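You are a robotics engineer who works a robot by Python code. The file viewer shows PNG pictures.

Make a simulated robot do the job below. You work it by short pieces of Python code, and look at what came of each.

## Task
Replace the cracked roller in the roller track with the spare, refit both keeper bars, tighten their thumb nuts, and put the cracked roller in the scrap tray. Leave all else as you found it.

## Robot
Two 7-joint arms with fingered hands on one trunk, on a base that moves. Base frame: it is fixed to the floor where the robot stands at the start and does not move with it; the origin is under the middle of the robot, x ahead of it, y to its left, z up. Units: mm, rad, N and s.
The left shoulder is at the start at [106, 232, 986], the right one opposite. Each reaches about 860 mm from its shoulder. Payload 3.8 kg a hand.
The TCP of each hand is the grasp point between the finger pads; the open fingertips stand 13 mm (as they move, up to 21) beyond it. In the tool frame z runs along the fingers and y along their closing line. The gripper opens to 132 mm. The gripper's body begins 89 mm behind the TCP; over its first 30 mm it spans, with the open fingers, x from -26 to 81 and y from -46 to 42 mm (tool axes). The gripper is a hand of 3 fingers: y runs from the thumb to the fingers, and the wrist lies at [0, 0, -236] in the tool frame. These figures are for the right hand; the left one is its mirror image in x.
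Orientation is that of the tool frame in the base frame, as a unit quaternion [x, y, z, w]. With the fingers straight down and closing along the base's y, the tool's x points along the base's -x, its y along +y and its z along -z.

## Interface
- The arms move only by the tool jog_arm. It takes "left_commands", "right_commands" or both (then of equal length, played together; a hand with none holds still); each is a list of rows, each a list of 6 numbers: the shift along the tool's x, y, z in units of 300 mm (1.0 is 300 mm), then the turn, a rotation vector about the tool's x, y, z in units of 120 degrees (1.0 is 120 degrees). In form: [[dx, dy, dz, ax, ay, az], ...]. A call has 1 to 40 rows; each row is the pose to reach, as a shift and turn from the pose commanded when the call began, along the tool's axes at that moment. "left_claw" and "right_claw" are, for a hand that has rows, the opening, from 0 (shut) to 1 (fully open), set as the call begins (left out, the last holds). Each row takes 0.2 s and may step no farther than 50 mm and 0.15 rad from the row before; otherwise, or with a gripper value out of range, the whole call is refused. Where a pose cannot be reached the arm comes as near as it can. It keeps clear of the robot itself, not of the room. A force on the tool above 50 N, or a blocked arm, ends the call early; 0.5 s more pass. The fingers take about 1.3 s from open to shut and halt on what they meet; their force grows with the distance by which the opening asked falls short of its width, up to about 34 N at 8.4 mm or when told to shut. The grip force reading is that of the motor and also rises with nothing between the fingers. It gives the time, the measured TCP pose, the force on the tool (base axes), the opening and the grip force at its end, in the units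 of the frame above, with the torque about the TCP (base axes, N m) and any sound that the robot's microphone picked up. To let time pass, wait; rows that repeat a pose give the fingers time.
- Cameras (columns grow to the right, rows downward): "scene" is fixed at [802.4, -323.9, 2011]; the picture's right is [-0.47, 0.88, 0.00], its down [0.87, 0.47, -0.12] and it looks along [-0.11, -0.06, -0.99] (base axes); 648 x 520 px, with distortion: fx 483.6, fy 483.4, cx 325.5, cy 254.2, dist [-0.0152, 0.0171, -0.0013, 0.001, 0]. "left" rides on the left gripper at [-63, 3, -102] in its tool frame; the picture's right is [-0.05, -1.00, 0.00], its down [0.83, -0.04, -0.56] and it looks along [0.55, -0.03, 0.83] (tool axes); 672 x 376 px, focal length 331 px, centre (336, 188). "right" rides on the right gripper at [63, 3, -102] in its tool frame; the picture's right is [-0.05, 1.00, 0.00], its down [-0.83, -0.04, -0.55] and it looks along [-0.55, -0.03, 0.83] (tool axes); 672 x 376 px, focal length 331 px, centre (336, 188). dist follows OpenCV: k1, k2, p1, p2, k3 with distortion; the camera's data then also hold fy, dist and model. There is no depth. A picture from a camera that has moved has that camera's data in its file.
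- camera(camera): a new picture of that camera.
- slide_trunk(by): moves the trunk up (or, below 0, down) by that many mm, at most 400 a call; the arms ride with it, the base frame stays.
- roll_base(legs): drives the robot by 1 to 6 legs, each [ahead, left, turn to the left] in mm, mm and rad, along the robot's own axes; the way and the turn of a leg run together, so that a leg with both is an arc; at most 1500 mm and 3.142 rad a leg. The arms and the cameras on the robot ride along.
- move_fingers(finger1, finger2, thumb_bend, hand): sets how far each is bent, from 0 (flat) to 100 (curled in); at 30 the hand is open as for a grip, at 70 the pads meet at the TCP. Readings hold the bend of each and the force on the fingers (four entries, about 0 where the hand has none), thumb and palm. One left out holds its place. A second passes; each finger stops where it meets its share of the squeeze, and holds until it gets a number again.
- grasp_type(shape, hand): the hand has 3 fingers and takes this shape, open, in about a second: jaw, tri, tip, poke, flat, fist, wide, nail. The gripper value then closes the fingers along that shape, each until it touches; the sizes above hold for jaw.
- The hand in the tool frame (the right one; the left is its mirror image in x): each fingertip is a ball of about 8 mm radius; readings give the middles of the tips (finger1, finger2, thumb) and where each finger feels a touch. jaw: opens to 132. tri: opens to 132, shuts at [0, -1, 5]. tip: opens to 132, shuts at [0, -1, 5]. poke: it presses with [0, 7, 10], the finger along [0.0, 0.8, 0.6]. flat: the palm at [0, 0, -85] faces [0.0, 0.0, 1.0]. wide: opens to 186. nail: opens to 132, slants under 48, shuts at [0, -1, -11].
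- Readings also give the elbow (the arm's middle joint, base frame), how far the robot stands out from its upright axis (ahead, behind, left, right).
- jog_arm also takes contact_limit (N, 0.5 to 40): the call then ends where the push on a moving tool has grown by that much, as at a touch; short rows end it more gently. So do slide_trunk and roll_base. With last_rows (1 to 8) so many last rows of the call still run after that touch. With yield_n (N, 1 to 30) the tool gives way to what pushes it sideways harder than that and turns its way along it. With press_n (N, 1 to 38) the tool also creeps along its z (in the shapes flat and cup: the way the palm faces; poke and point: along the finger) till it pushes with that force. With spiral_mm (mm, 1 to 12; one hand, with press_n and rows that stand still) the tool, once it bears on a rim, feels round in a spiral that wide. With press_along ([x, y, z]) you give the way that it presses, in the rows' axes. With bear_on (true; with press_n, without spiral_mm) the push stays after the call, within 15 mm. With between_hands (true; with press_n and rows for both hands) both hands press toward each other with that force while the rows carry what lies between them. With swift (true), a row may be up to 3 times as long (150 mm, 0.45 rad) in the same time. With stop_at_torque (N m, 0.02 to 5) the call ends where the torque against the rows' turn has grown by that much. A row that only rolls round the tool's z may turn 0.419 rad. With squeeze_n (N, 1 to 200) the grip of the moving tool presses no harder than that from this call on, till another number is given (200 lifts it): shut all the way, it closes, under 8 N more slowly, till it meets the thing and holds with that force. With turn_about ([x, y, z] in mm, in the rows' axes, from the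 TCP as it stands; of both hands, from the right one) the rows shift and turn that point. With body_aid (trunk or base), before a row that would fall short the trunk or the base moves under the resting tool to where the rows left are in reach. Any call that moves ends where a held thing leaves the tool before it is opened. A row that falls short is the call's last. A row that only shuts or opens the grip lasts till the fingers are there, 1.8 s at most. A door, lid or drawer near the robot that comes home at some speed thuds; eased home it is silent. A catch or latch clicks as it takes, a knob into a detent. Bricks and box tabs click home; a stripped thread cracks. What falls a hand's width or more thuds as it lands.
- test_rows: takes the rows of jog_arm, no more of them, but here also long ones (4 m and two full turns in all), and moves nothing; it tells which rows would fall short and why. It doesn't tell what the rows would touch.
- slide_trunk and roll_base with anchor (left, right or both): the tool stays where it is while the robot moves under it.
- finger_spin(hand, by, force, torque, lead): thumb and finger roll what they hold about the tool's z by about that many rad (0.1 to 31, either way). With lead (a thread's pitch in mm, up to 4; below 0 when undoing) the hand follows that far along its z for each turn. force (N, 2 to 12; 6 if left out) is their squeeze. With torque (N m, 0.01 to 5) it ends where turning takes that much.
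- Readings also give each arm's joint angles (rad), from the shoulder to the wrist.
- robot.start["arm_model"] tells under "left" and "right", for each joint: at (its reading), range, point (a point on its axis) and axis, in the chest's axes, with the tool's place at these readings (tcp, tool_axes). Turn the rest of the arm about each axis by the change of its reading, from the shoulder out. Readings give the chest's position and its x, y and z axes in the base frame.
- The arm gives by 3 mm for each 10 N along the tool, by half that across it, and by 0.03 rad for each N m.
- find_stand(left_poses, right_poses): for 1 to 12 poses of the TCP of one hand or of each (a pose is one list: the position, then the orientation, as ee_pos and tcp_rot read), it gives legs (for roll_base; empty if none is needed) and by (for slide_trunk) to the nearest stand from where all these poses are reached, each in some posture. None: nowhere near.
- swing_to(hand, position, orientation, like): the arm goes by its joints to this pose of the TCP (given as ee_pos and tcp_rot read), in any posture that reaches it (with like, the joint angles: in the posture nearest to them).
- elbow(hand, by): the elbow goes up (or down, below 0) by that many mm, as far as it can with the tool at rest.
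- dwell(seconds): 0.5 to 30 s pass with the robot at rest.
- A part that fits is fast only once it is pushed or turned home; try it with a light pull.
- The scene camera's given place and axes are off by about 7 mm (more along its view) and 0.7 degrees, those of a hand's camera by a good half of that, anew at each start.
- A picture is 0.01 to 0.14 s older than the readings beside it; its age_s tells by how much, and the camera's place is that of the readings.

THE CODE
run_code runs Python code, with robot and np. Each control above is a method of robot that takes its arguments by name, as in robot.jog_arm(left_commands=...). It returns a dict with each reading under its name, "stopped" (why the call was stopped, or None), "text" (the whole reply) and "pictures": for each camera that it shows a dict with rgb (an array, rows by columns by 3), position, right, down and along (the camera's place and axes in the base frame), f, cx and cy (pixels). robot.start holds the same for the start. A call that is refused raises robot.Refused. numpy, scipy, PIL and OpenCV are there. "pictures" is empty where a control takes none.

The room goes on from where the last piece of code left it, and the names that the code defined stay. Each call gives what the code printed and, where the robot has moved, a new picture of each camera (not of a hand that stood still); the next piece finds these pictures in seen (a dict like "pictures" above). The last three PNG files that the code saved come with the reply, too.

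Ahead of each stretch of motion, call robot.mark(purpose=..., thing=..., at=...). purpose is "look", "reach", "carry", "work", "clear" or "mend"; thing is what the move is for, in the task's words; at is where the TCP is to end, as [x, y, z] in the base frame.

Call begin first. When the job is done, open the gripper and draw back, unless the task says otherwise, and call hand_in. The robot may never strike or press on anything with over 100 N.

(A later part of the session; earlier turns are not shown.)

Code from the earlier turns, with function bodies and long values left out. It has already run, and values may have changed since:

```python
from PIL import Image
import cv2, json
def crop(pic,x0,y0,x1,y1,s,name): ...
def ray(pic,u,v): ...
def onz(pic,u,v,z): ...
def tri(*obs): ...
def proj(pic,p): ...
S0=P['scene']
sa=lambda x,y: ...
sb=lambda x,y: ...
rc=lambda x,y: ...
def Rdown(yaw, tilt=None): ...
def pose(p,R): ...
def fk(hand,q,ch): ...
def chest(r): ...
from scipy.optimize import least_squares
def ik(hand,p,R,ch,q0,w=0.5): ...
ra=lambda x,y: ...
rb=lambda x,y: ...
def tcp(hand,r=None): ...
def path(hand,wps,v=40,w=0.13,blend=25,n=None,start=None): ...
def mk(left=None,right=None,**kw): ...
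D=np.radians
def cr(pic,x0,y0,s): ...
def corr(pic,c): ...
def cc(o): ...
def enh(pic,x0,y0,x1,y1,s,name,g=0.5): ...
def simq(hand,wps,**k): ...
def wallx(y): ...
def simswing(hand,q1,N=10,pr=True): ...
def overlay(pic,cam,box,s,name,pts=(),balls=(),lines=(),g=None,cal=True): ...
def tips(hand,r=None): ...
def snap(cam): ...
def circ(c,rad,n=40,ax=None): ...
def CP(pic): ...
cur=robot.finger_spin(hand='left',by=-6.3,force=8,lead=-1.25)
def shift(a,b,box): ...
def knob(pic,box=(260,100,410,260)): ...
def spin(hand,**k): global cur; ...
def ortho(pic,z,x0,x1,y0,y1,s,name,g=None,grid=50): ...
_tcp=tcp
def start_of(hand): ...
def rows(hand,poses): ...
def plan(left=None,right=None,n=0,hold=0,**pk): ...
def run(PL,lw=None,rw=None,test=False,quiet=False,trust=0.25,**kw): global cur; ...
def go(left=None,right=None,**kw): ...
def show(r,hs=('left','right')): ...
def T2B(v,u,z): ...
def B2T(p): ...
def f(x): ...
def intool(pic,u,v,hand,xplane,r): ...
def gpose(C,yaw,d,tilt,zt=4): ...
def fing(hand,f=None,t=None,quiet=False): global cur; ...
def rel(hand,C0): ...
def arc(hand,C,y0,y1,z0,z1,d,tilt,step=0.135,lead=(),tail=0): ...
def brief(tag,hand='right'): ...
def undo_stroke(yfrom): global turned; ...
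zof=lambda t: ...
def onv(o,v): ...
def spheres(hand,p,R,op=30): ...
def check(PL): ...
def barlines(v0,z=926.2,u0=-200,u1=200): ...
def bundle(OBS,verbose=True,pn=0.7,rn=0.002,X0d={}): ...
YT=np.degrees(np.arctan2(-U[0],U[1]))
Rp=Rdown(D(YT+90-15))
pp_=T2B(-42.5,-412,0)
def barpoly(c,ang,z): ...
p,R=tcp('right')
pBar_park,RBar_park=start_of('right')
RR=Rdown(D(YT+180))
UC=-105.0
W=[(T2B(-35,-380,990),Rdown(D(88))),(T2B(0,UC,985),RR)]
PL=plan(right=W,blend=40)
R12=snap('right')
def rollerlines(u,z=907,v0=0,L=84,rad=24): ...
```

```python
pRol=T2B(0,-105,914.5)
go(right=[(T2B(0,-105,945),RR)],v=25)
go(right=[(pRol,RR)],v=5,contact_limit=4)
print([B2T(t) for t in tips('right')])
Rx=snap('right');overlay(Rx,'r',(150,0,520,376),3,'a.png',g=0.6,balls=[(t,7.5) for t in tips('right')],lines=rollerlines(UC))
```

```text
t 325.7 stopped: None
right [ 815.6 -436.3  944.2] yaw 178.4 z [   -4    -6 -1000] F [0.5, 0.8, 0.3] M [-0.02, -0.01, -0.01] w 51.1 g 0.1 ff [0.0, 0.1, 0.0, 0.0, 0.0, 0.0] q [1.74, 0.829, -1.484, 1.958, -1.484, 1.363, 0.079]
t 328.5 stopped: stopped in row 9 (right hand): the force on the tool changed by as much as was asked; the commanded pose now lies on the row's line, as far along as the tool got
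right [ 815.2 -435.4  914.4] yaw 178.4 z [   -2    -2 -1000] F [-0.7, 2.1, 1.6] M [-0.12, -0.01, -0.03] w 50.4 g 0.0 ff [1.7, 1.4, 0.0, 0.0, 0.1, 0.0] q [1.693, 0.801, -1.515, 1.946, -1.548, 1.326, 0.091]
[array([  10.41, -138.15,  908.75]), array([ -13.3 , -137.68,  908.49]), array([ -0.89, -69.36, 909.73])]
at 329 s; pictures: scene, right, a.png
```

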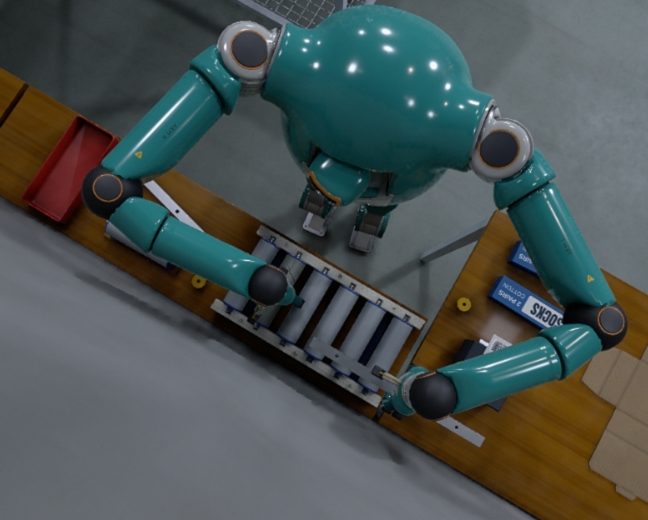

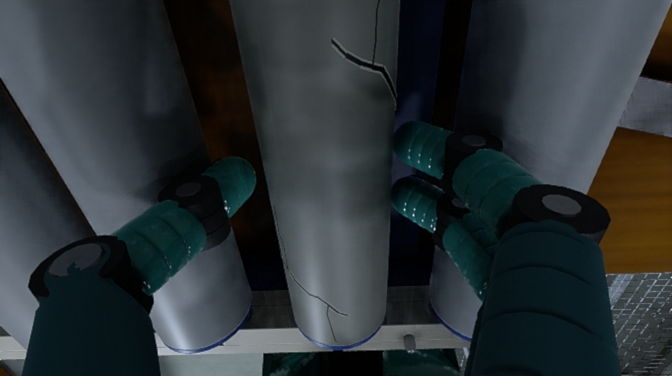

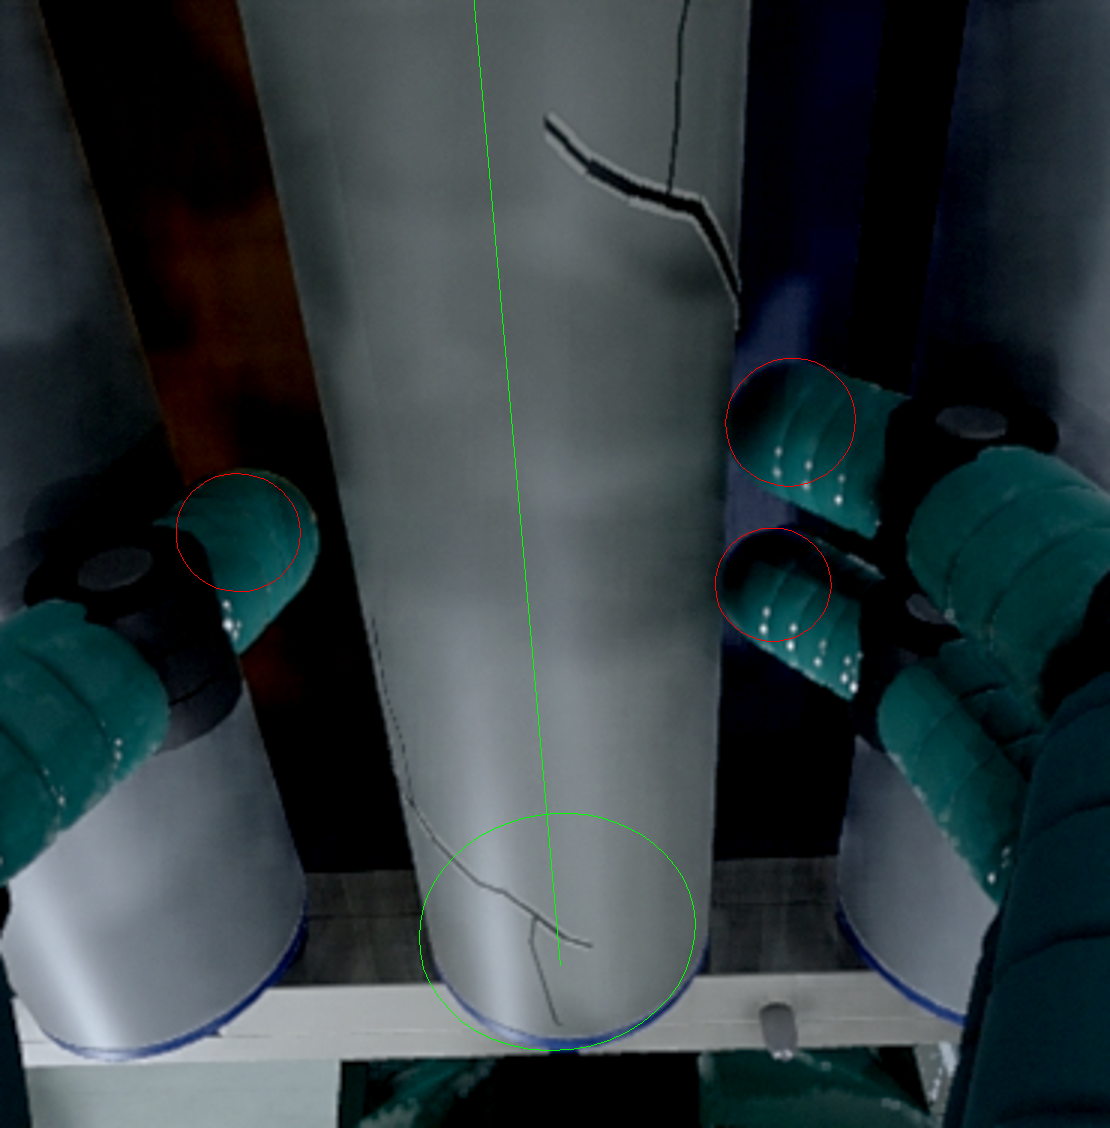

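```python
p,R=tcp('right');pg=T2B(-0.5,-105.3,914.8)
run({'right':[(pg,RR)]*5},rw=0,squeeze_n=25);print([B2T(t) for t in tips('right')],cur['right_fingertips'])
Rcg=snap('right');r_cg=cur;pg,Rg_=start_of('right')
if cur['right_gripper_force']>15:
    robot.mark(purpose='carry',thing='cracked roller',at=[797,-1012,895])
    go(right=[(pg+[0,0,30],RR)],v=5,contact_limit=10,hold=2)
    Rch=snap('right');r_ch=cur
    overlay(Rcg,'r',(150,0,520,376),3,'a.png',g=0.6,lines=rollerlines(UC))
    overlay(Rch,'r',(150,0,520,376),3,'b.png',g=0.6,lines=rollerlines(UC,937))
```

```text
t 329.7 stopped: None
right [ 814.  -435.   913.4] yaw 178.2 z [    0     8 -1000] F [-0.62, 1.06, 0.33] M [-0.05, -0.02, -0.01] w 41.5 g 25.2 ff [12.6, 12.7, 0.1, 0.0, 24.6, 0.0] q [1.688, 0.81, -1.515, 1.957, -1.557, 1.316, 0.094]
[array([   9.98, -133.68,  908.17]), array([ -13.52, -133.42,  908.57]), array([ -1.96, -75.56, 909.93])] [[12.2, 29.1, 5.0], [-11.3, 28.9, 4.6], [0.1, -29.0, 3.7]]
t 331.9 stopped: None
right [ 815.7 -436.5  943.5] yaw 178.2 z [    2    10 -1000] F [-0.03, 0.24, -1.07] M [0.01, -0.01, -0.01] w 41.5 g 25.1 ff [12.1, 12.4, 0.0, 0.0, 24.4, 0.0] q [1.73, 0.838, -1.473, 1.967, -1.494, 1.36, 0.08]
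at 332 s; pictures: scene, right, a.png, b.png
```

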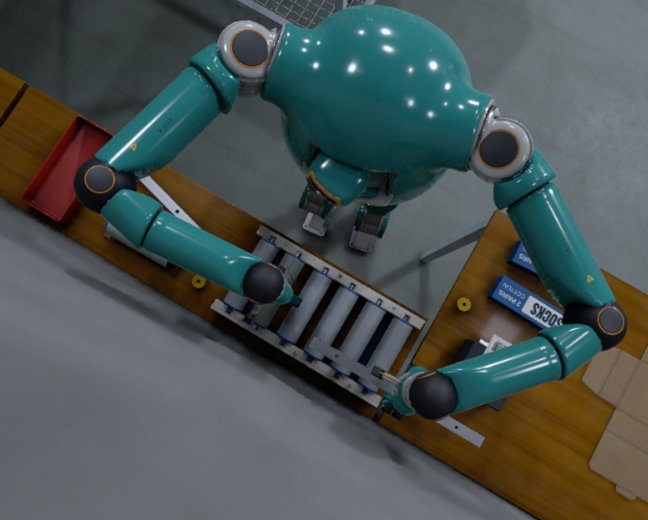

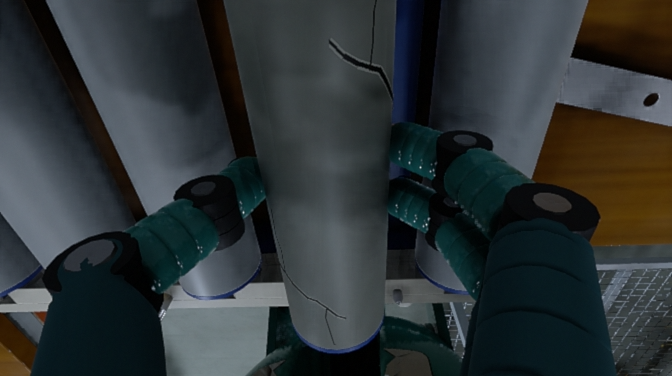

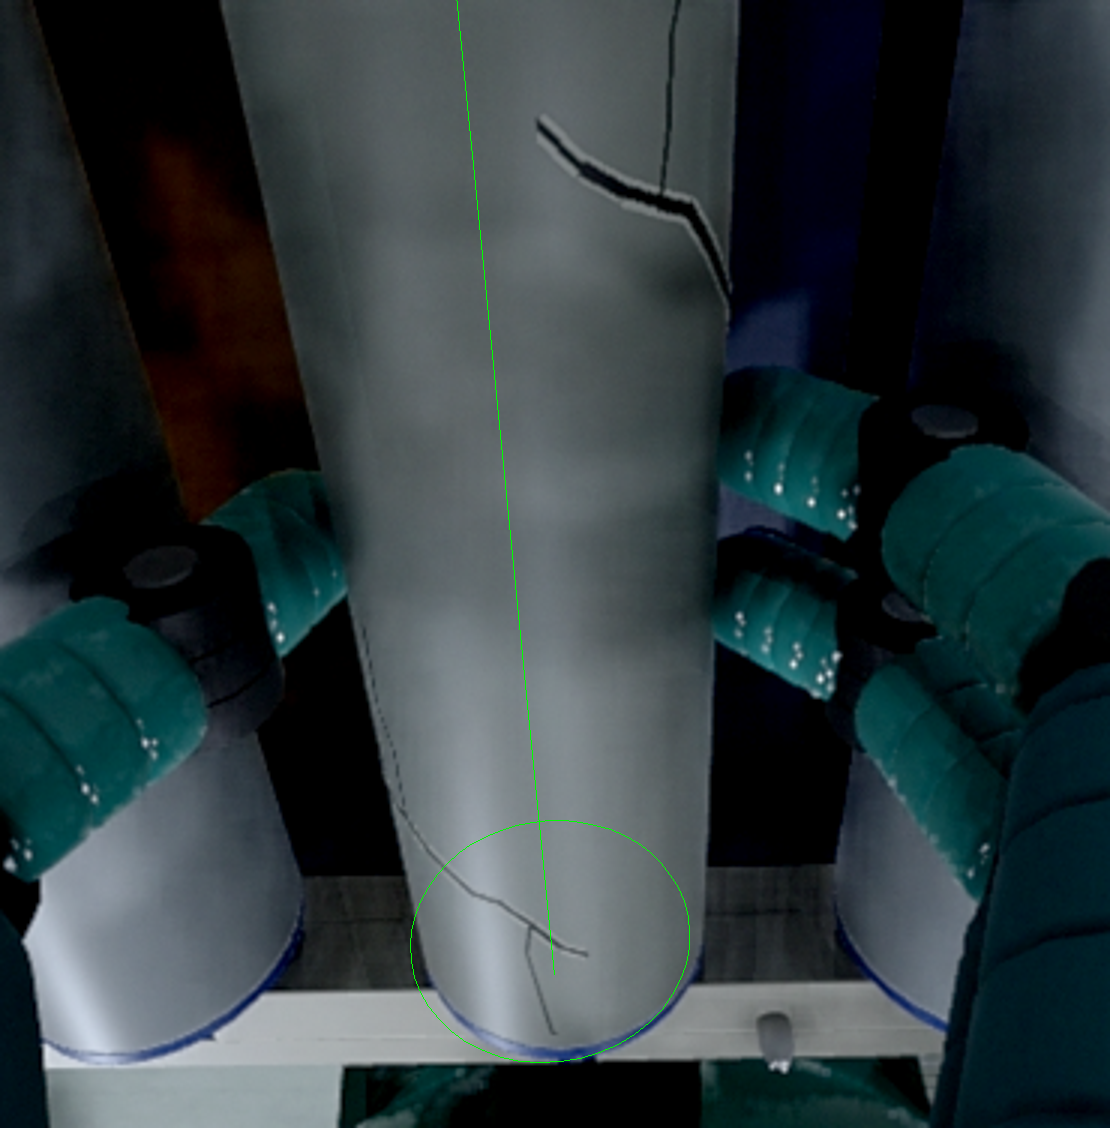

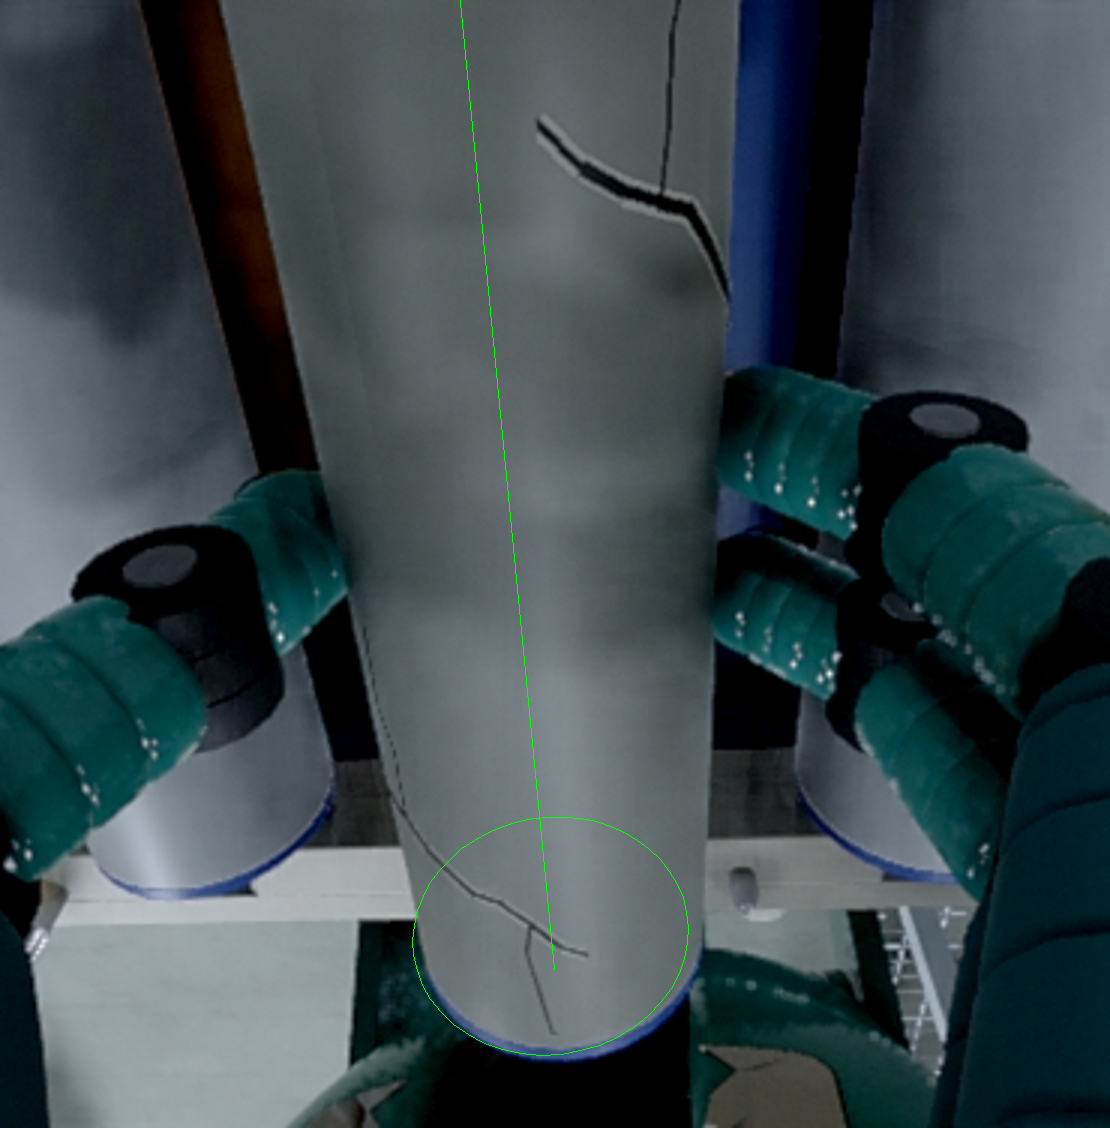

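```python
cs=[onz(*cc(sb(*xy)),897) for xy in ((340,75),(525,180),(250,612),(60,495))];print([B2T(c) for c in cs])
tc=np.mean(cs,0);print(tc,B2T(tc))
tcT=B2T(tc)
W=[(pg+[0,-5,62],RR),(T2B(tcT[0],tcT[1]+25,975),RR),(T2B(tcT[0],tcT[1],945),RR)]
PL=plan(right=W,blend=25,v=42);check(PL);run(PL,test=True);run(PL)
R13=snap('right');r13=cur
rim=[list(cs)+[cs[0]]]
overlay(R13,'r',(0,0,672,376),2,'a.png',g=0.7,lines=rim+rollerlines(tcT[1],888,tcT[0]))
```

```text
[array([-116.28, -734.07,  897.  ]), array([-117.66, -629.1 ,  897.  ]), array([ 121.88, -625.73,  897.  ]), array([ 120.92, -733.73,  897.  ])]
[  801.45 -1010.95   897.  ] [   2.21 -680.66  897.  ]
wall {'left': np.float64(47.0), 'right': np.float64(57.8)} hands 198.7
17 rows every row is in reach
t 335.7 stopped: None
right [  802.7 -1011.6   944.3] yaw 178.5 z [    0     2 -1000] F [-0.3, -0.4, -1.9] M [-0.01, -0.04, 0.04] w 41.5 g 25.1 ff [12.0, 12.1, 0.0, 0.0, 24.1, 0.1] q [1.368, 2.021, -1.67, 1.606, -1.206, 1.169, -1.614]
at 336 s; pictures: scene, right, a.png
```

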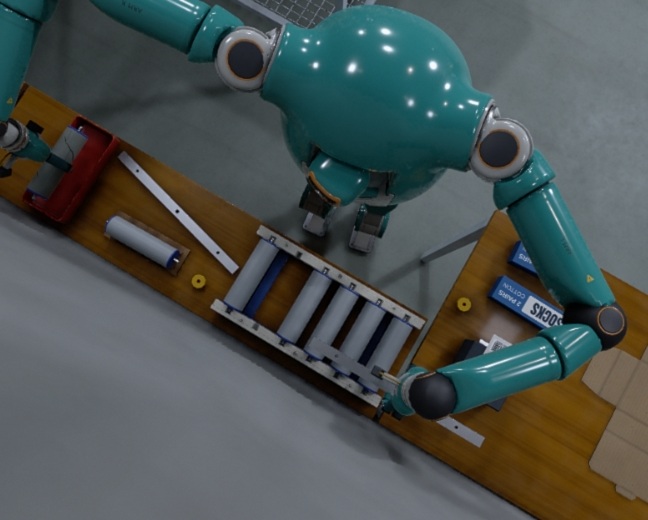

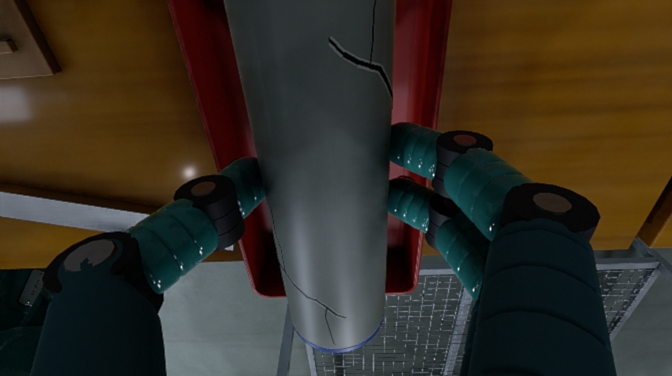

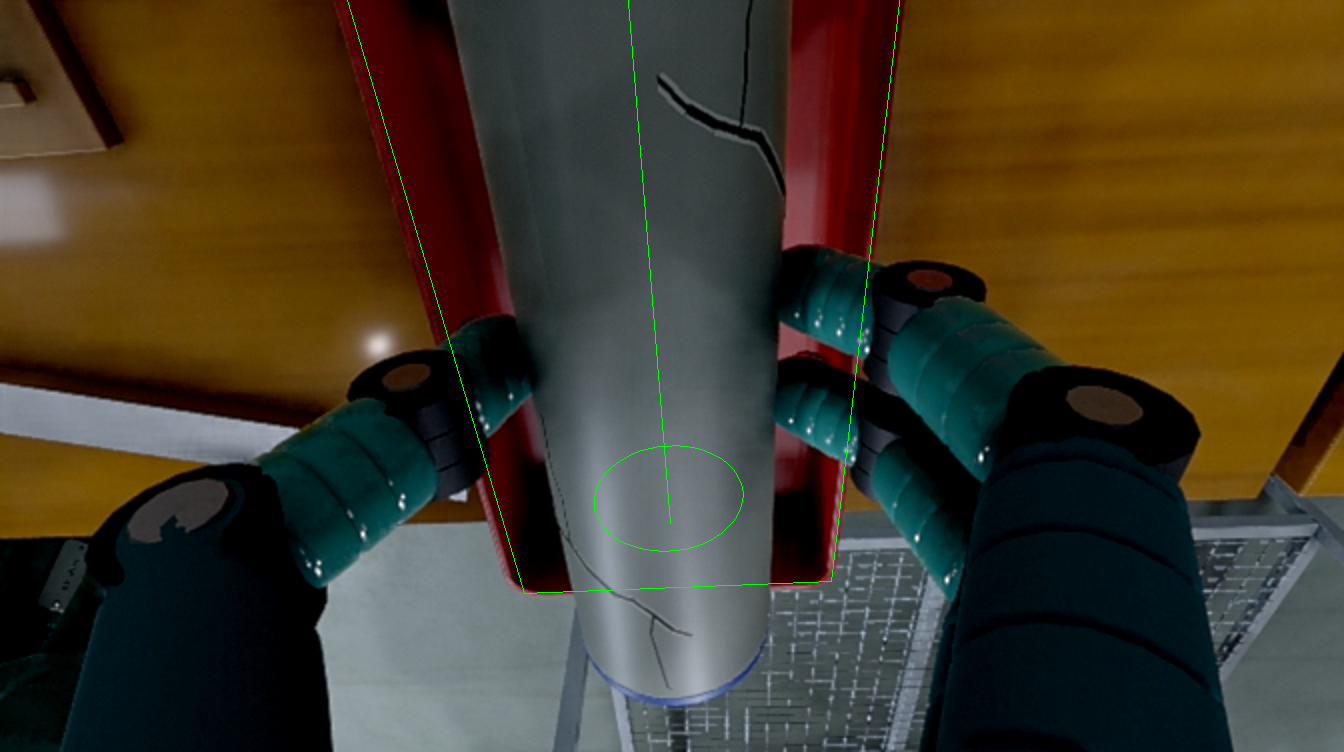

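```python
go(right=[(T2B(tcT[0],tcT[1]+1.5,912),RR)],v=22)
go(right=[(T2B(tcT[0],tcT[1]+1.5,886),RR)],v=4,contact_limit=3)
```

```text
t 336.7 stopped: None
right [  802.5 -1010.    909.9] yaw 178.5 z [    2     0 -1000] F [0.3, -0.2, -2.5] M [-0.04, 0.03, -0.04] w 41.5 g 24.7 ff [12.0, 12.1, 0.0, 0.1, 24.3, 0.1] q [1.318, 1.983, -1.709, 1.609, -1.204, 1.072, -1.606]
t 338.8 stopped: stopped in row 8 (right hand): the force on the tool changed by as much as was asked; the commanded pose now lies on the row's line, as far along as the tool got
right [  803.2 -1009.6   893.6] yaw 178.5 z [    2     0 -1000] F [1.0, 0.3, -1.2] M [0.01, 0.0, -0.01] w 41.5 g 25.0 ff [12.2, 12.3, 0.0, 0.0, 24.6, 0.0] q [1.288, 1.958, -1.726, 1.604, -1.199, 1.021, -1.604]
at 339 s; pictures: scene, right
```

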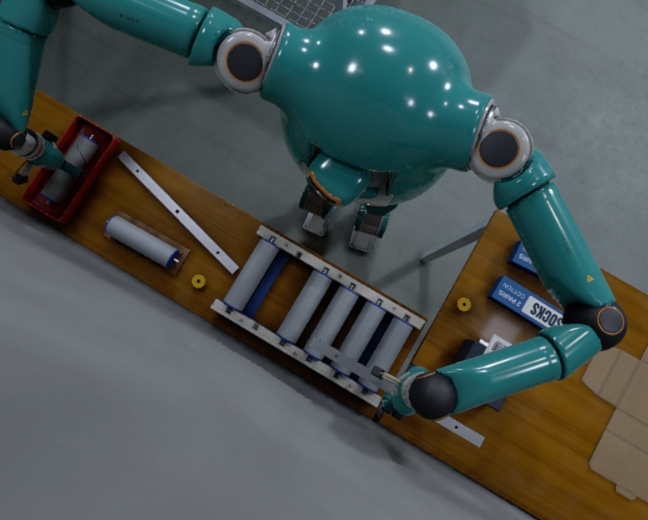

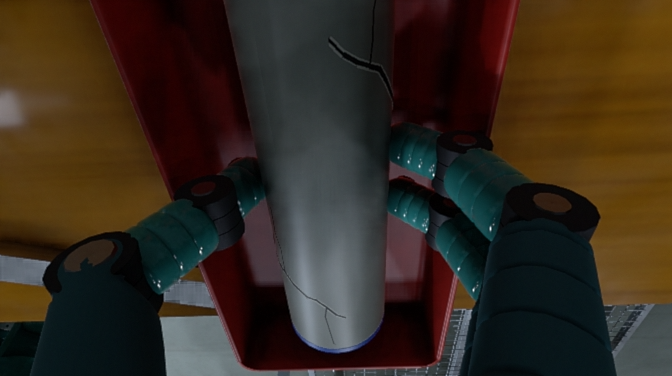

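```python
p,R=tcp('right');p=p+[0,0,-0.5]
robot.mark(purpose='clear',thing='cracked roller',at=(p+[0,0,60]).tolist())
run({'right':[(p,R)]*2+[(p+[0,0,z],R) for z in (6,22,45,62)]},rw=55)
Rtray=snap('right')
RS=Rdown(D(89.3));SC=np.array([868,-767.7,895.])
W=[([820,-960,980],Rdown(D(160))),([855,-790,980],Rdown(D(95))),([868,-767.7,968],RS)]
PL=plan(right=W,blend=30);check(PL);run(PL,test=True)
robot.mark(purpose='reach',thing='spare roller',at=[868,-768,902])
run(PL,rw=66)
R14=snap('right');r14=cur
def rl(c,ax,L=84,rad=24,AL=97.5):
    ax=np.array(ax)/np.linalg.norm(ax);a=np.cross(ax,[0,0,1]);a/=np.linalg.norm(a);b=np.cross(a,ax);th=np.linspace(0,2*np.pi,50)
    return [[c+s*L*ax+rad*(np.cos(t)*a+np.sin(t)*b) for t in th] for s in (-1,1)]+[[c-AL*ax,c+AL*ax]]
overlay(R14,'r',(150,0,520,376),3,'a.png',g=0.6,balls=[(t,7.5) for t in tips('right')],lines=rl(SC,[0.012,1,0]))
Image.fromarray(Rtray['rgb']).save('b.png')
```

```text
t 341.2 stopped: None
right [  801.2 -1009.9   955.5] yaw 178.4 z [    2     0 -1000] F [-0.3, 0.1, -0.2] M [-0.02, -0.01, -0.03] w 56.3 g 0.0 ff [0.1, 0.0, 0.1, 0.1, 0.0, 0.1] q [1.337, 2.035, -1.611, 1.614, -1.206, 1.197, -1.607]
wall {'left': np.float64(47.2), 'right': np.float64(16.4)} hands 532.9
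14 rows every row is in reach
t 344.5 stopped: None
right [ 868.  -766.3  968.6] yaw 89.2 z [   -4     1 -1000] F [0.2, -0.5, 0.2] M [-0.02, 0.01, -0.02] w 65.7 g 0.1 ff [0.1, 0.1, 0.0, 0.1, 0.0, 0.0] q [1.522, 1.688, -1.454, 1.958, -1.382, 1.344, 0.737]
at 344 s; pictures: scene, right, a.png, b.png
```

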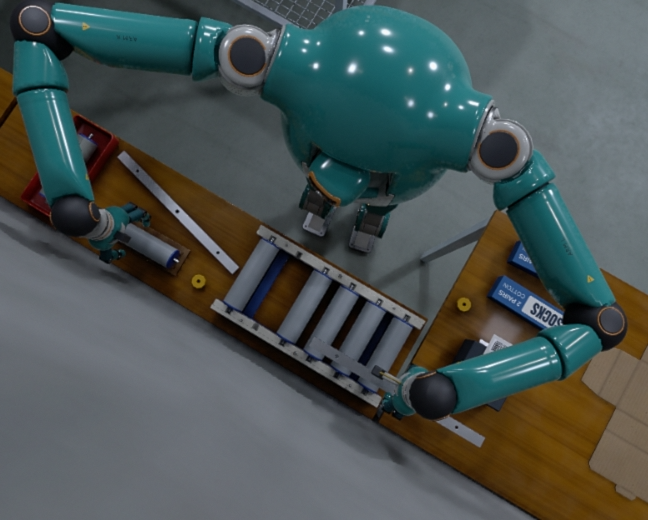

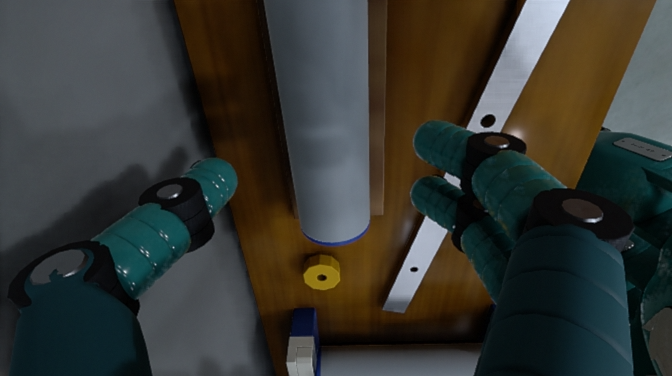

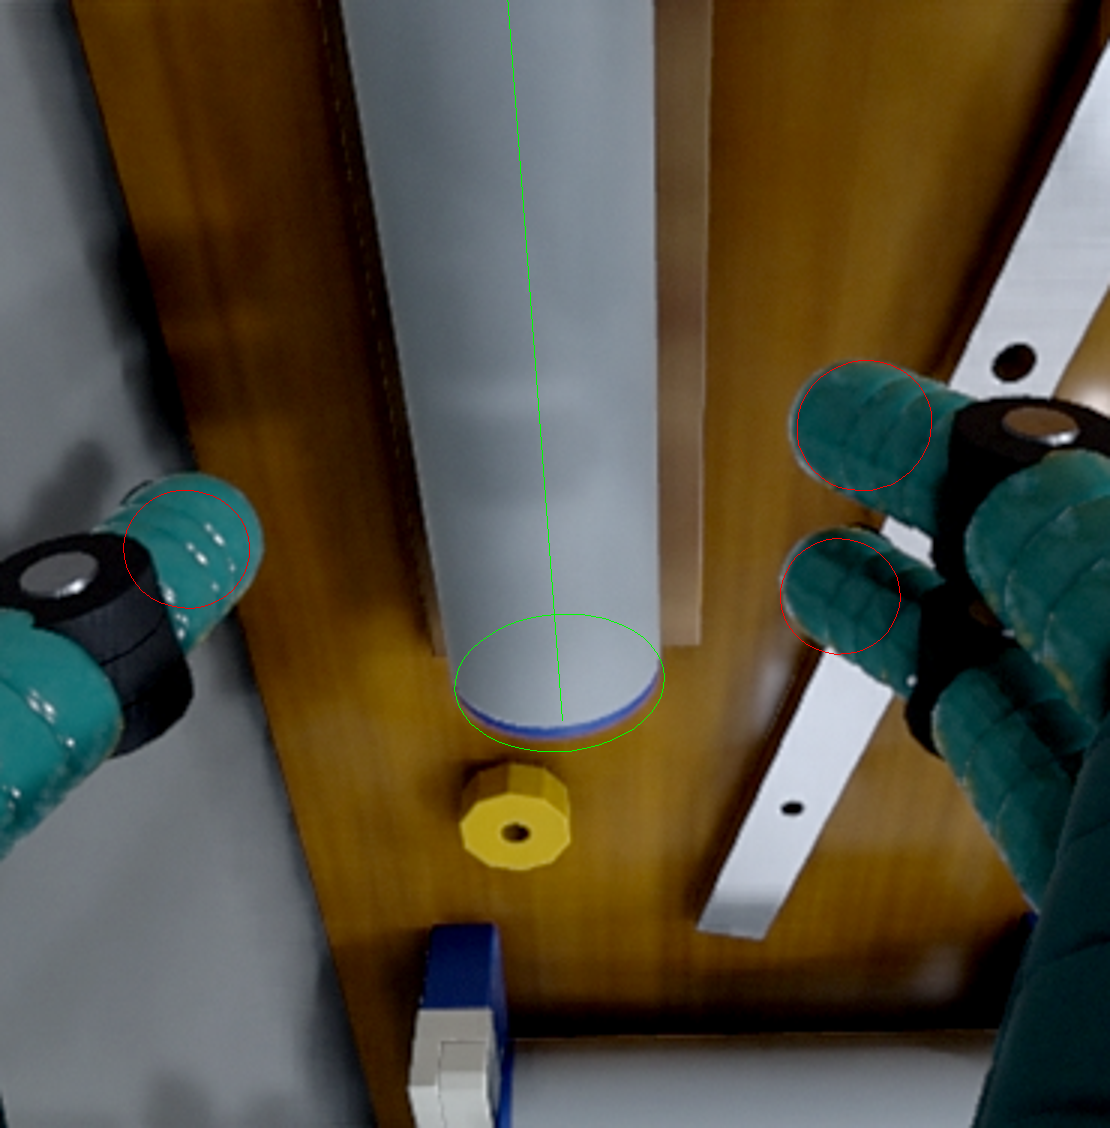

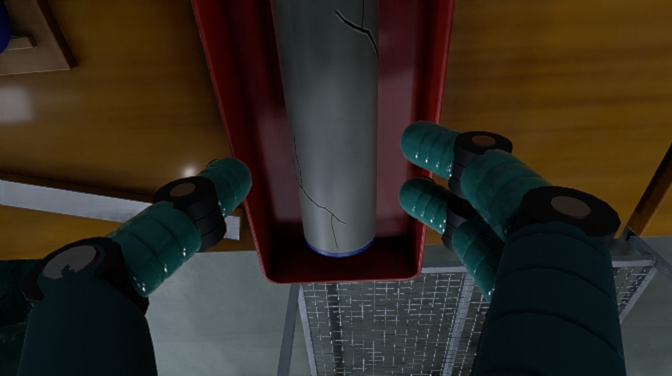

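```python
def edge(pic,v,u0,rad=5):
    a=cv2.GaussianBlur(pic['rgb'].astype(np.float32),(1,7),0)[int(v)];g=np.linalg.norm(np.diff(a,axis=0),axis=1)
    i0=int(round(u0))-rad;i=i0+np.argmax(g[i0:i0+2*rad]);w=g[i-1:i+2];return i+.5+(w[2]-w[0])/w.sum()
def fitroller(pic,left,right,endpt,c0,yaw0,rad=24.1,pitch=False,L=84):
    q=CP(pic);rays=[]
    for (a,b) in (left,right):
        for t in np.linspace(0.05,0.95,7):
            u,v=np.array(a)*(1-t)+np.array(b)*t;v=int(round(v));rays.append(ray(q,edge(pic,v,u,3),v))
    def axis(x): return np.array([-np.sin(x[3]),np.cos(x[3]),x[4]])
    def f(x):
        c=x[:3];ax=axis(x);res=[]
        for o,d in rays:
            n=np.cross(d,ax);res.append(abs((o-c)@n)/np.linalg.norm(n)-rad)
        pts=np.array([proj(q,p) for p in rl(c,ax,L,rad)[1]])
        res.append((pts[:,1].max()-endpt)*0.5);res.append(x[4]*(1 if pitch else 1000))
        return np.array(res)
    s=least_squares(f,np.r_[c0,D(yaw0),0],loss='soft_l1',f_scale=0.3,x_scale=[1,1,1,.01,.01])
    return s.x[:3],np.degrees(s.x[3]),np.degrees(s.x[4]),np.abs(s.fun).mean()
o3=lambda x,y:(150+x/3-.5,y/3-.5)
c,y,pi,e=fitroller(R12,(o3(362,0),o3(450,650)),(o3(668,0),o3(666,650)),743/3-.5,T2B(0,-105,907),YT+90);print('ref hover',B2T(c),y-YT-90,e)
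c,y,pi,e=fitroller(Rcg,(o3(220,0),o3(315,450)),(o3(739,0),o3(724,360)),1060/3-.5,T2B(0,-105,907),YT+90);print('ref grip',B2T(c),y-YT-90,e)
p,R=_tcp('right',r_cg);print('in tool',R.inv().apply(c-p))
c,y,pi,e=fitroller(R14,(o3(340,0),o3(446,660)),(o3(654,0),o3(660,660)),740/3-.5,SC,-0.7);print('spare',c,y,e)
```

```text
ref hover [  -0.55 -106.71  906.34] -0.06452308930715844 0.07495352388199045
ref grip [  -0.95 -107.43  905.97] -0.023226473979576667 0.0464041291147126
in tool [1.19 2.89 7.4 ]
spare [ 869.42 -768.38  891.99] -0.39202686312571683 0.04269241134680345
at 344 s; pictures: none, as the robot has not moved
```

```python
RS=Rdown(D(89.6));ps=np.array([870.8,-767.3,899.2])
go(right=[(ps+[0,0,25],RS)],v=25)
go(right=[(ps,RS)],v=5,contact_limit=4)
if not cur['stopped']:
    run({'right':[(ps,RS)]*6},rw=0,squeeze_n=25);print(cur['right_fingertips'])
    if cur['right_gripper_force']>15:
        robot.mark(purpose='carry',thing='spare roller',at=T2B(-0.5,-105,914).tolist())
        W=[(ps+[-3,0,60],RS),([845,-700,985],Rdown(D(110))),(T2B(0,-125,985),RR),(T2B(-0.5,-105,962),RR)]
        PL=plan(right=W,blend=25,v=38);check(PL);run(PL,test=True)
        Rsg=snap('right');r_sg=cur
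        c,y,pi,e=fitroller(Rsg,(o3(220,0),o3(315,450)),(o3(739,0),o3(724,360)),1060/3-.5,SC,-0.5);print(c,y,e)
        overlay(Rsg,'r',(150,0,520,376),3,'a.png',g=0.6)
```

```text
t 345.4 stopped: None
right [ 871.9 -767.2  923.6] yaw 89.4 z [   -6     3 -1000] F [-0.8, -0.1, 0.0] M [0.0, 0.0, 0.05] w 65.7 g 0.0 ff [0.0, 0.1, 0.2, 0.0, 0.0, 0.0] q [1.44, 1.639, -1.484, 1.939, -1.445, 1.246, 0.747]
t 347.3 stopped: None
right [ 871.  -766.   899.4] yaw 89.7 z [   -3    -3 -1000] F [-0.7, -0.2, 0.6] M [0.01, -0.02, 0.02] w 65.7 g 0.2 ff [0.0, 0.0, 0.0, 0.0, 0.1, 0.0] q [1.396, 1.614, -1.499, 1.934, -1.491, 1.196, 0.759]
t 349.0 stopped: None
right [ 870.5 -766.   899.4] yaw 89.7 z [   -3    -3 -1000] F [-0.45, -0.2, 0.09] M [0.0, 0.02, 0.0] w 43.1 g 25.1 ff [10.3, 11.3, 0.0, 0.0, 21.5, 0.1] q [1.395, 1.616, -1.499, 1.932, -1.489, 1.196, 0.757]
[[12.1, 30.7, 5.5], [-12.5, 29.8, 5.0], [0.5, -27.7, 2.8]]
wall {'left': np.float64(47.6), 'right': np.float64(14.4)} hands 195.4
17 rows every row is in reach
[ 870.   -765.08  892.46] -0.45095803234843534 0.02536738020355077
at 349 s; pictures: scene, right, a.png
```

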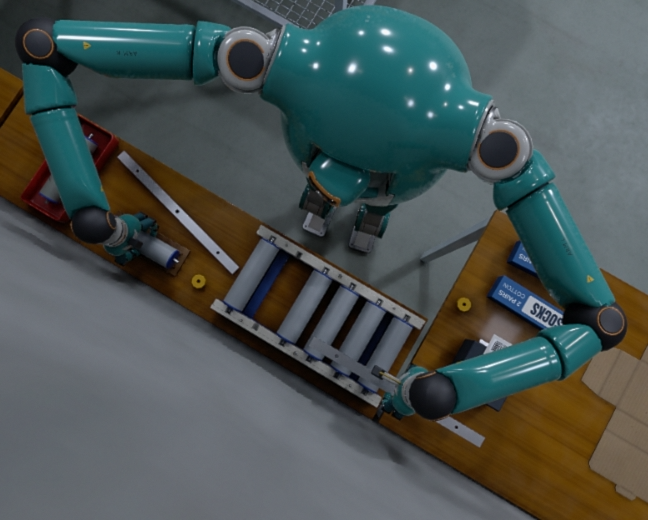

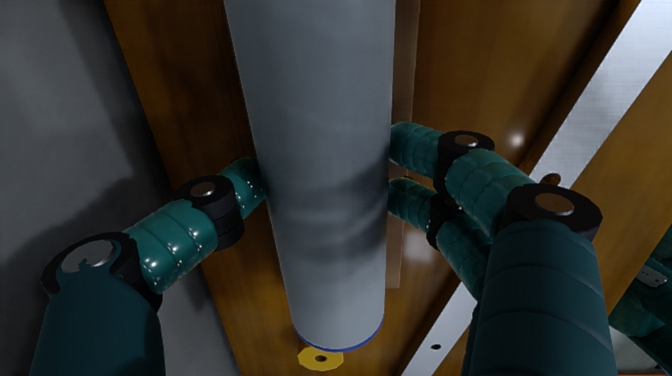

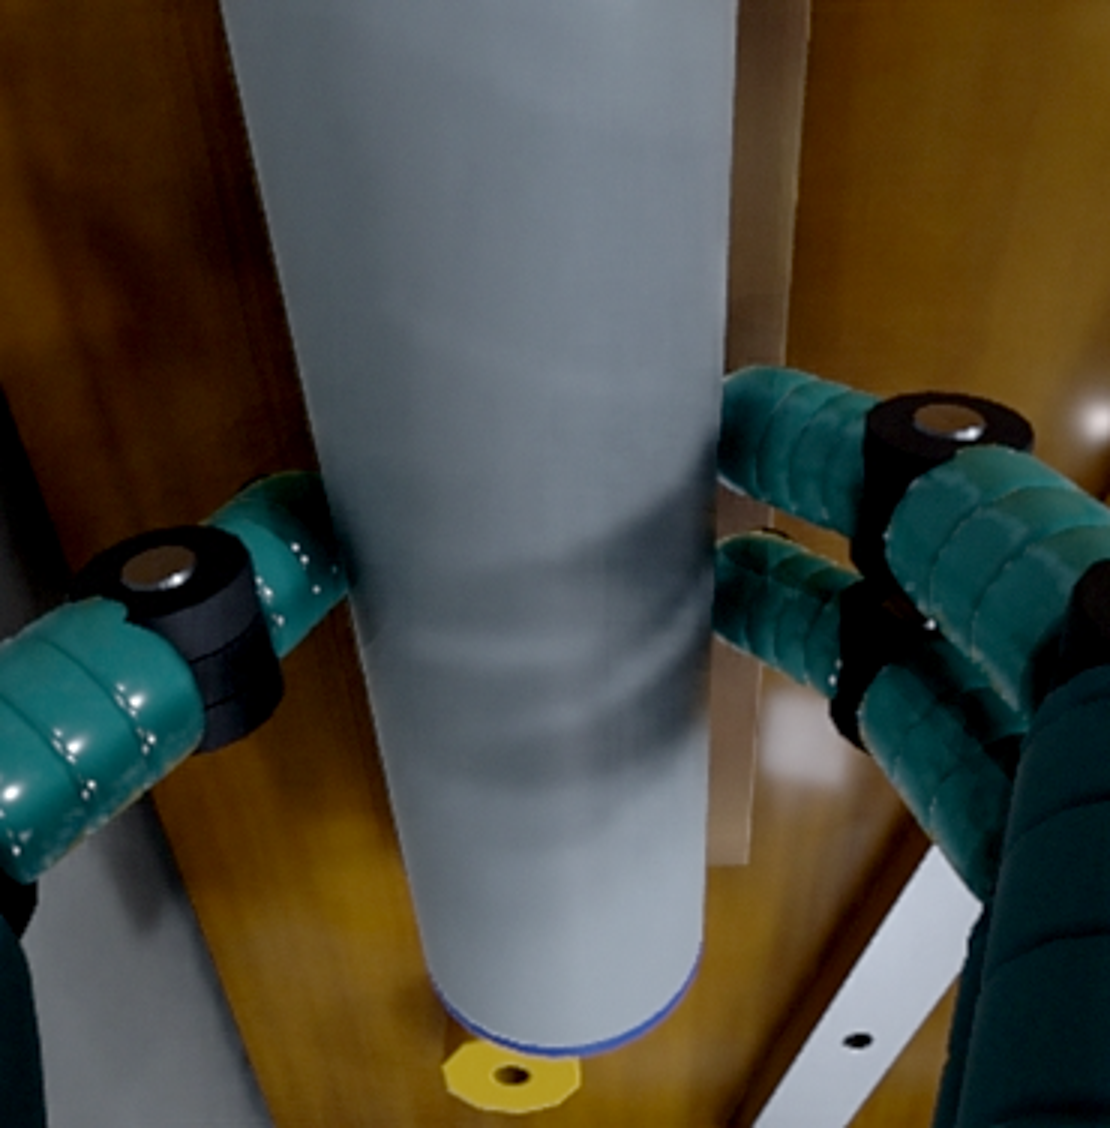

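```python
run(PL)
R15=snap('right');r15=cur;S15=snap('scene')
c,y,pi,e=fitroller(R15,(o3(220,0),o3(315,450)),(o3(739,0),o3(724,360)),1056/3-.5,T2B(0,-105,955),YT+90);print(B2T(c),y-YT-90,e)
p,R=_tcp('right');print('in tool',R.inv().apply(c-p),'tcp',B2T(p),'cmd',B2T(start_of('right')[0]))
print('ref tcp',B2T(_tcp('right',r_cg)[0]),B2T(_tcp('right',r_ch)[0]),B2T(pg))
pin=T2B(-98,-140,915.6)
overlay(R15,'r',(150,0,520,376),3,'a.png',g=0.6,lines=[circ(pin,3),[T2B(-109,u,915.6) for u in (-212,100)],[T2B(-87,u,915.6) for u in (-212,100)]])
overlay(Rch,'r',(150,0,520,376),3,'b.png',g=0.6,lines=[circ(pin,3),[T2B(-109,u,915.6) for u in (-212,100)],[T2B(-87,u,915.6) for u in (-212,100)]])
```

```text
t 352.9 stopped: None
right [ 817.2 -433.7  962. ] yaw 178.2 z [    8     2 -1000] F [-0.7, -0.3, -2.2] M [-0.01, 0.01, -0.02] w 42.8 g 25.1 ff [10.3, 11.1, 0.0, 0.0, 22.0, 0.0] q [1.698, 0.833, -1.379, 1.96, -1.492, 1.449, 0.082]
[   2.4  -106.65  954.54] -0.12735549730071227 0.02871516837800227
in tool [1.33 3.47 7.46] tcp [   1.02 -103.2   962.  ] cmd [  -0.12 -104.55  962.  ]
ref tcp [  -2.14 -104.59  913.4 ] [  -0.4  -106.04  943.5 ] [  -0.91 -105.12  914.45]
at 353 s; pictures: scene, right, a.png, b.png
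```

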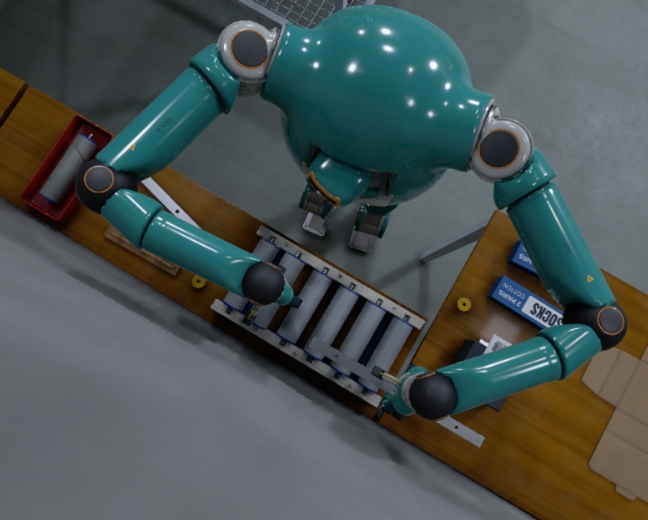

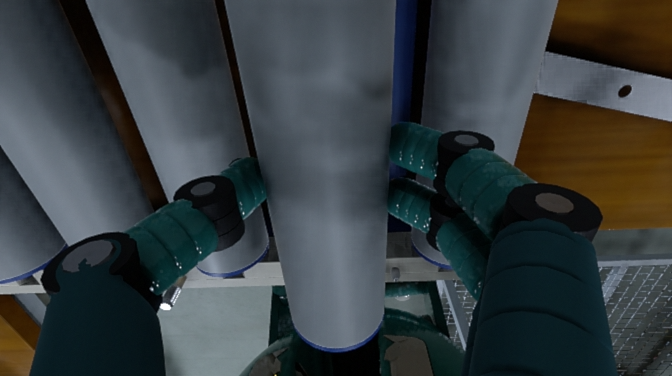

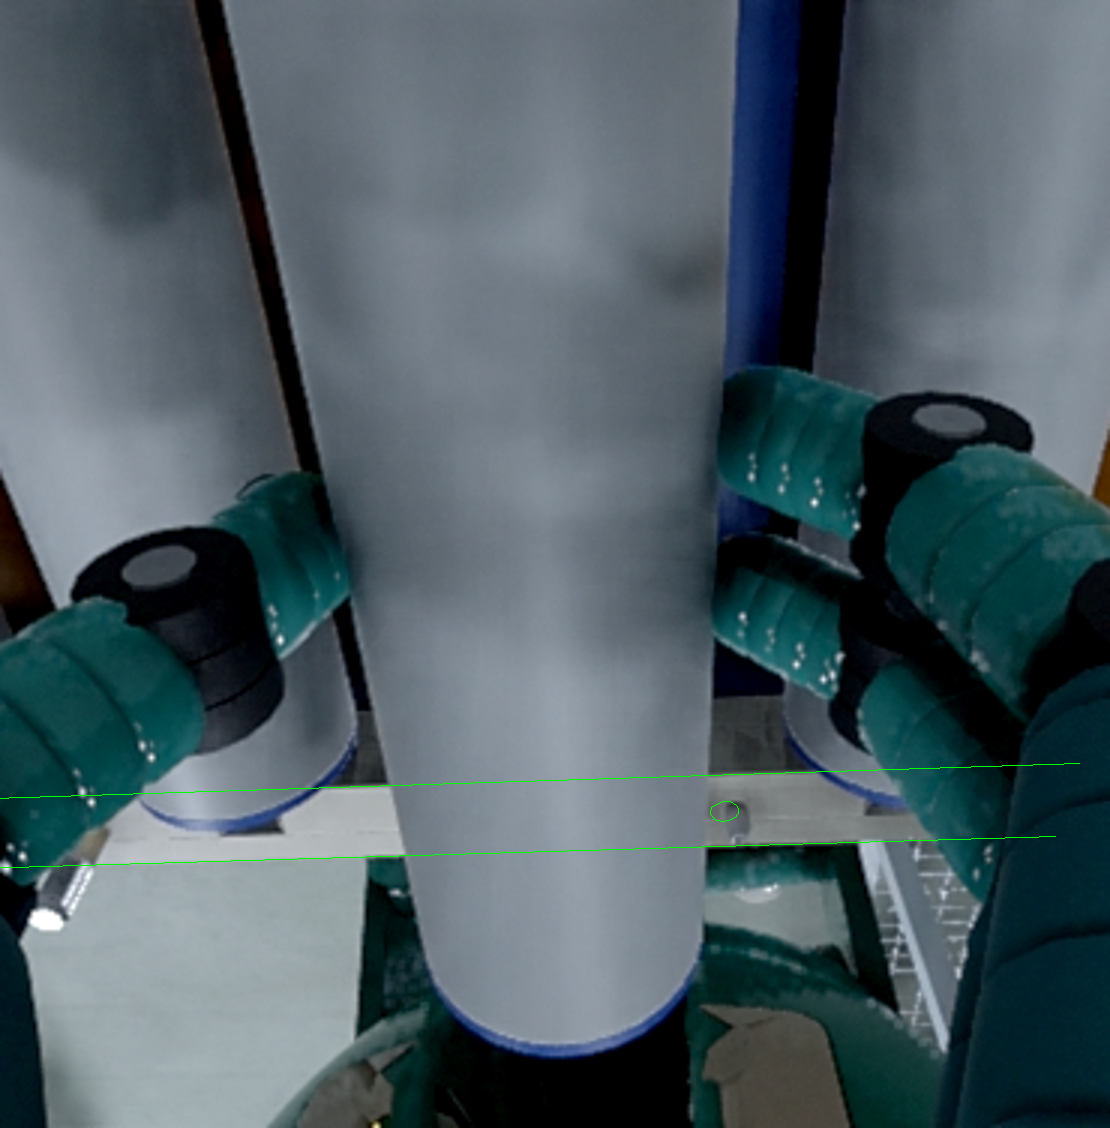

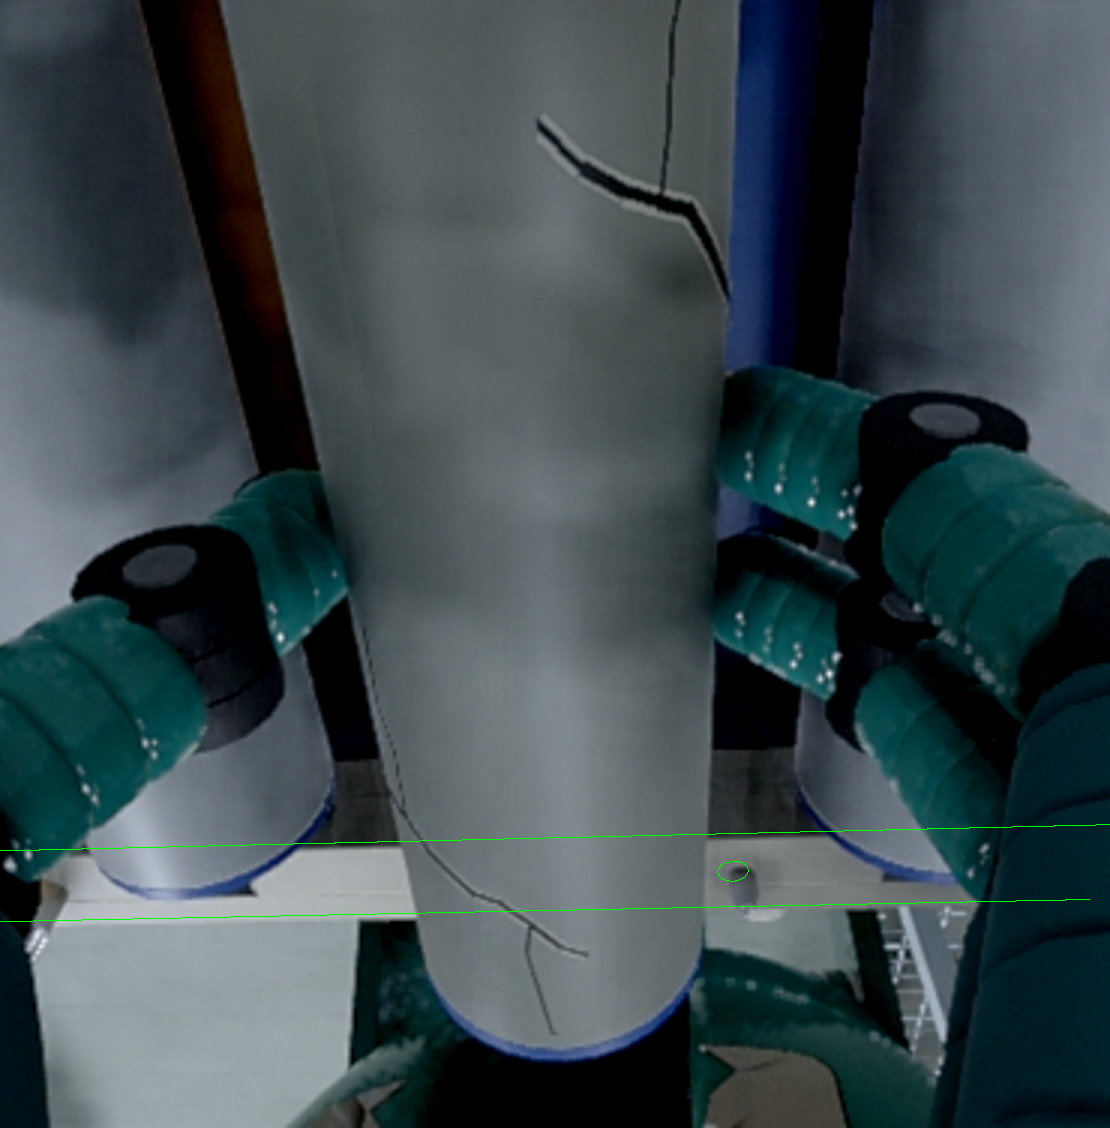

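```python
go(right=[(T2B(-1,-104.8,945),RR),(T2B(-1,-104.8,909),RR)],v=5,contact_limit=5,blend=5)
print(B2T(_tcp('right')[0]))
R16=snap('right');r16=cur
c,y,pi,e=fitroller(R16,(o3(220,0),o3(315,450)),(o3(739,0),o3(724,360)),1056/3-.5,T2B(0,-105,907),YT+90);print(B2T(c),y-YT-90,e)
overlay(R16,'r',(150,0,520,376),3,'a.png',g=0.6)
```

```text
t 356.1 stopped: stopped in row 13 (right hand): the force on the tool changed by as much as was asked; the commanded pose now lies on the row's line, as far along as the tool got
right [ 815.4 -435.5  913.8] yaw 178.2 z [    0    -2 -1000] F [-0.1, -0.5, -1.5] M [0.0, -0.01, 0.01] w 42.9 g 24.9 ff [10.6, 11.4, 0.0, 0.0, 22.7, 0.1] q [1.618, 0.796, -1.433, 1.944, -1.59, 1.393, 0.089]
[  -0.73 -105.05  913.8 ]
[  -1.   -107.86  906.4 ] -0.1758928679078906 0.029466991246152326
at 356 s; pictures: scene, right, a.png
```

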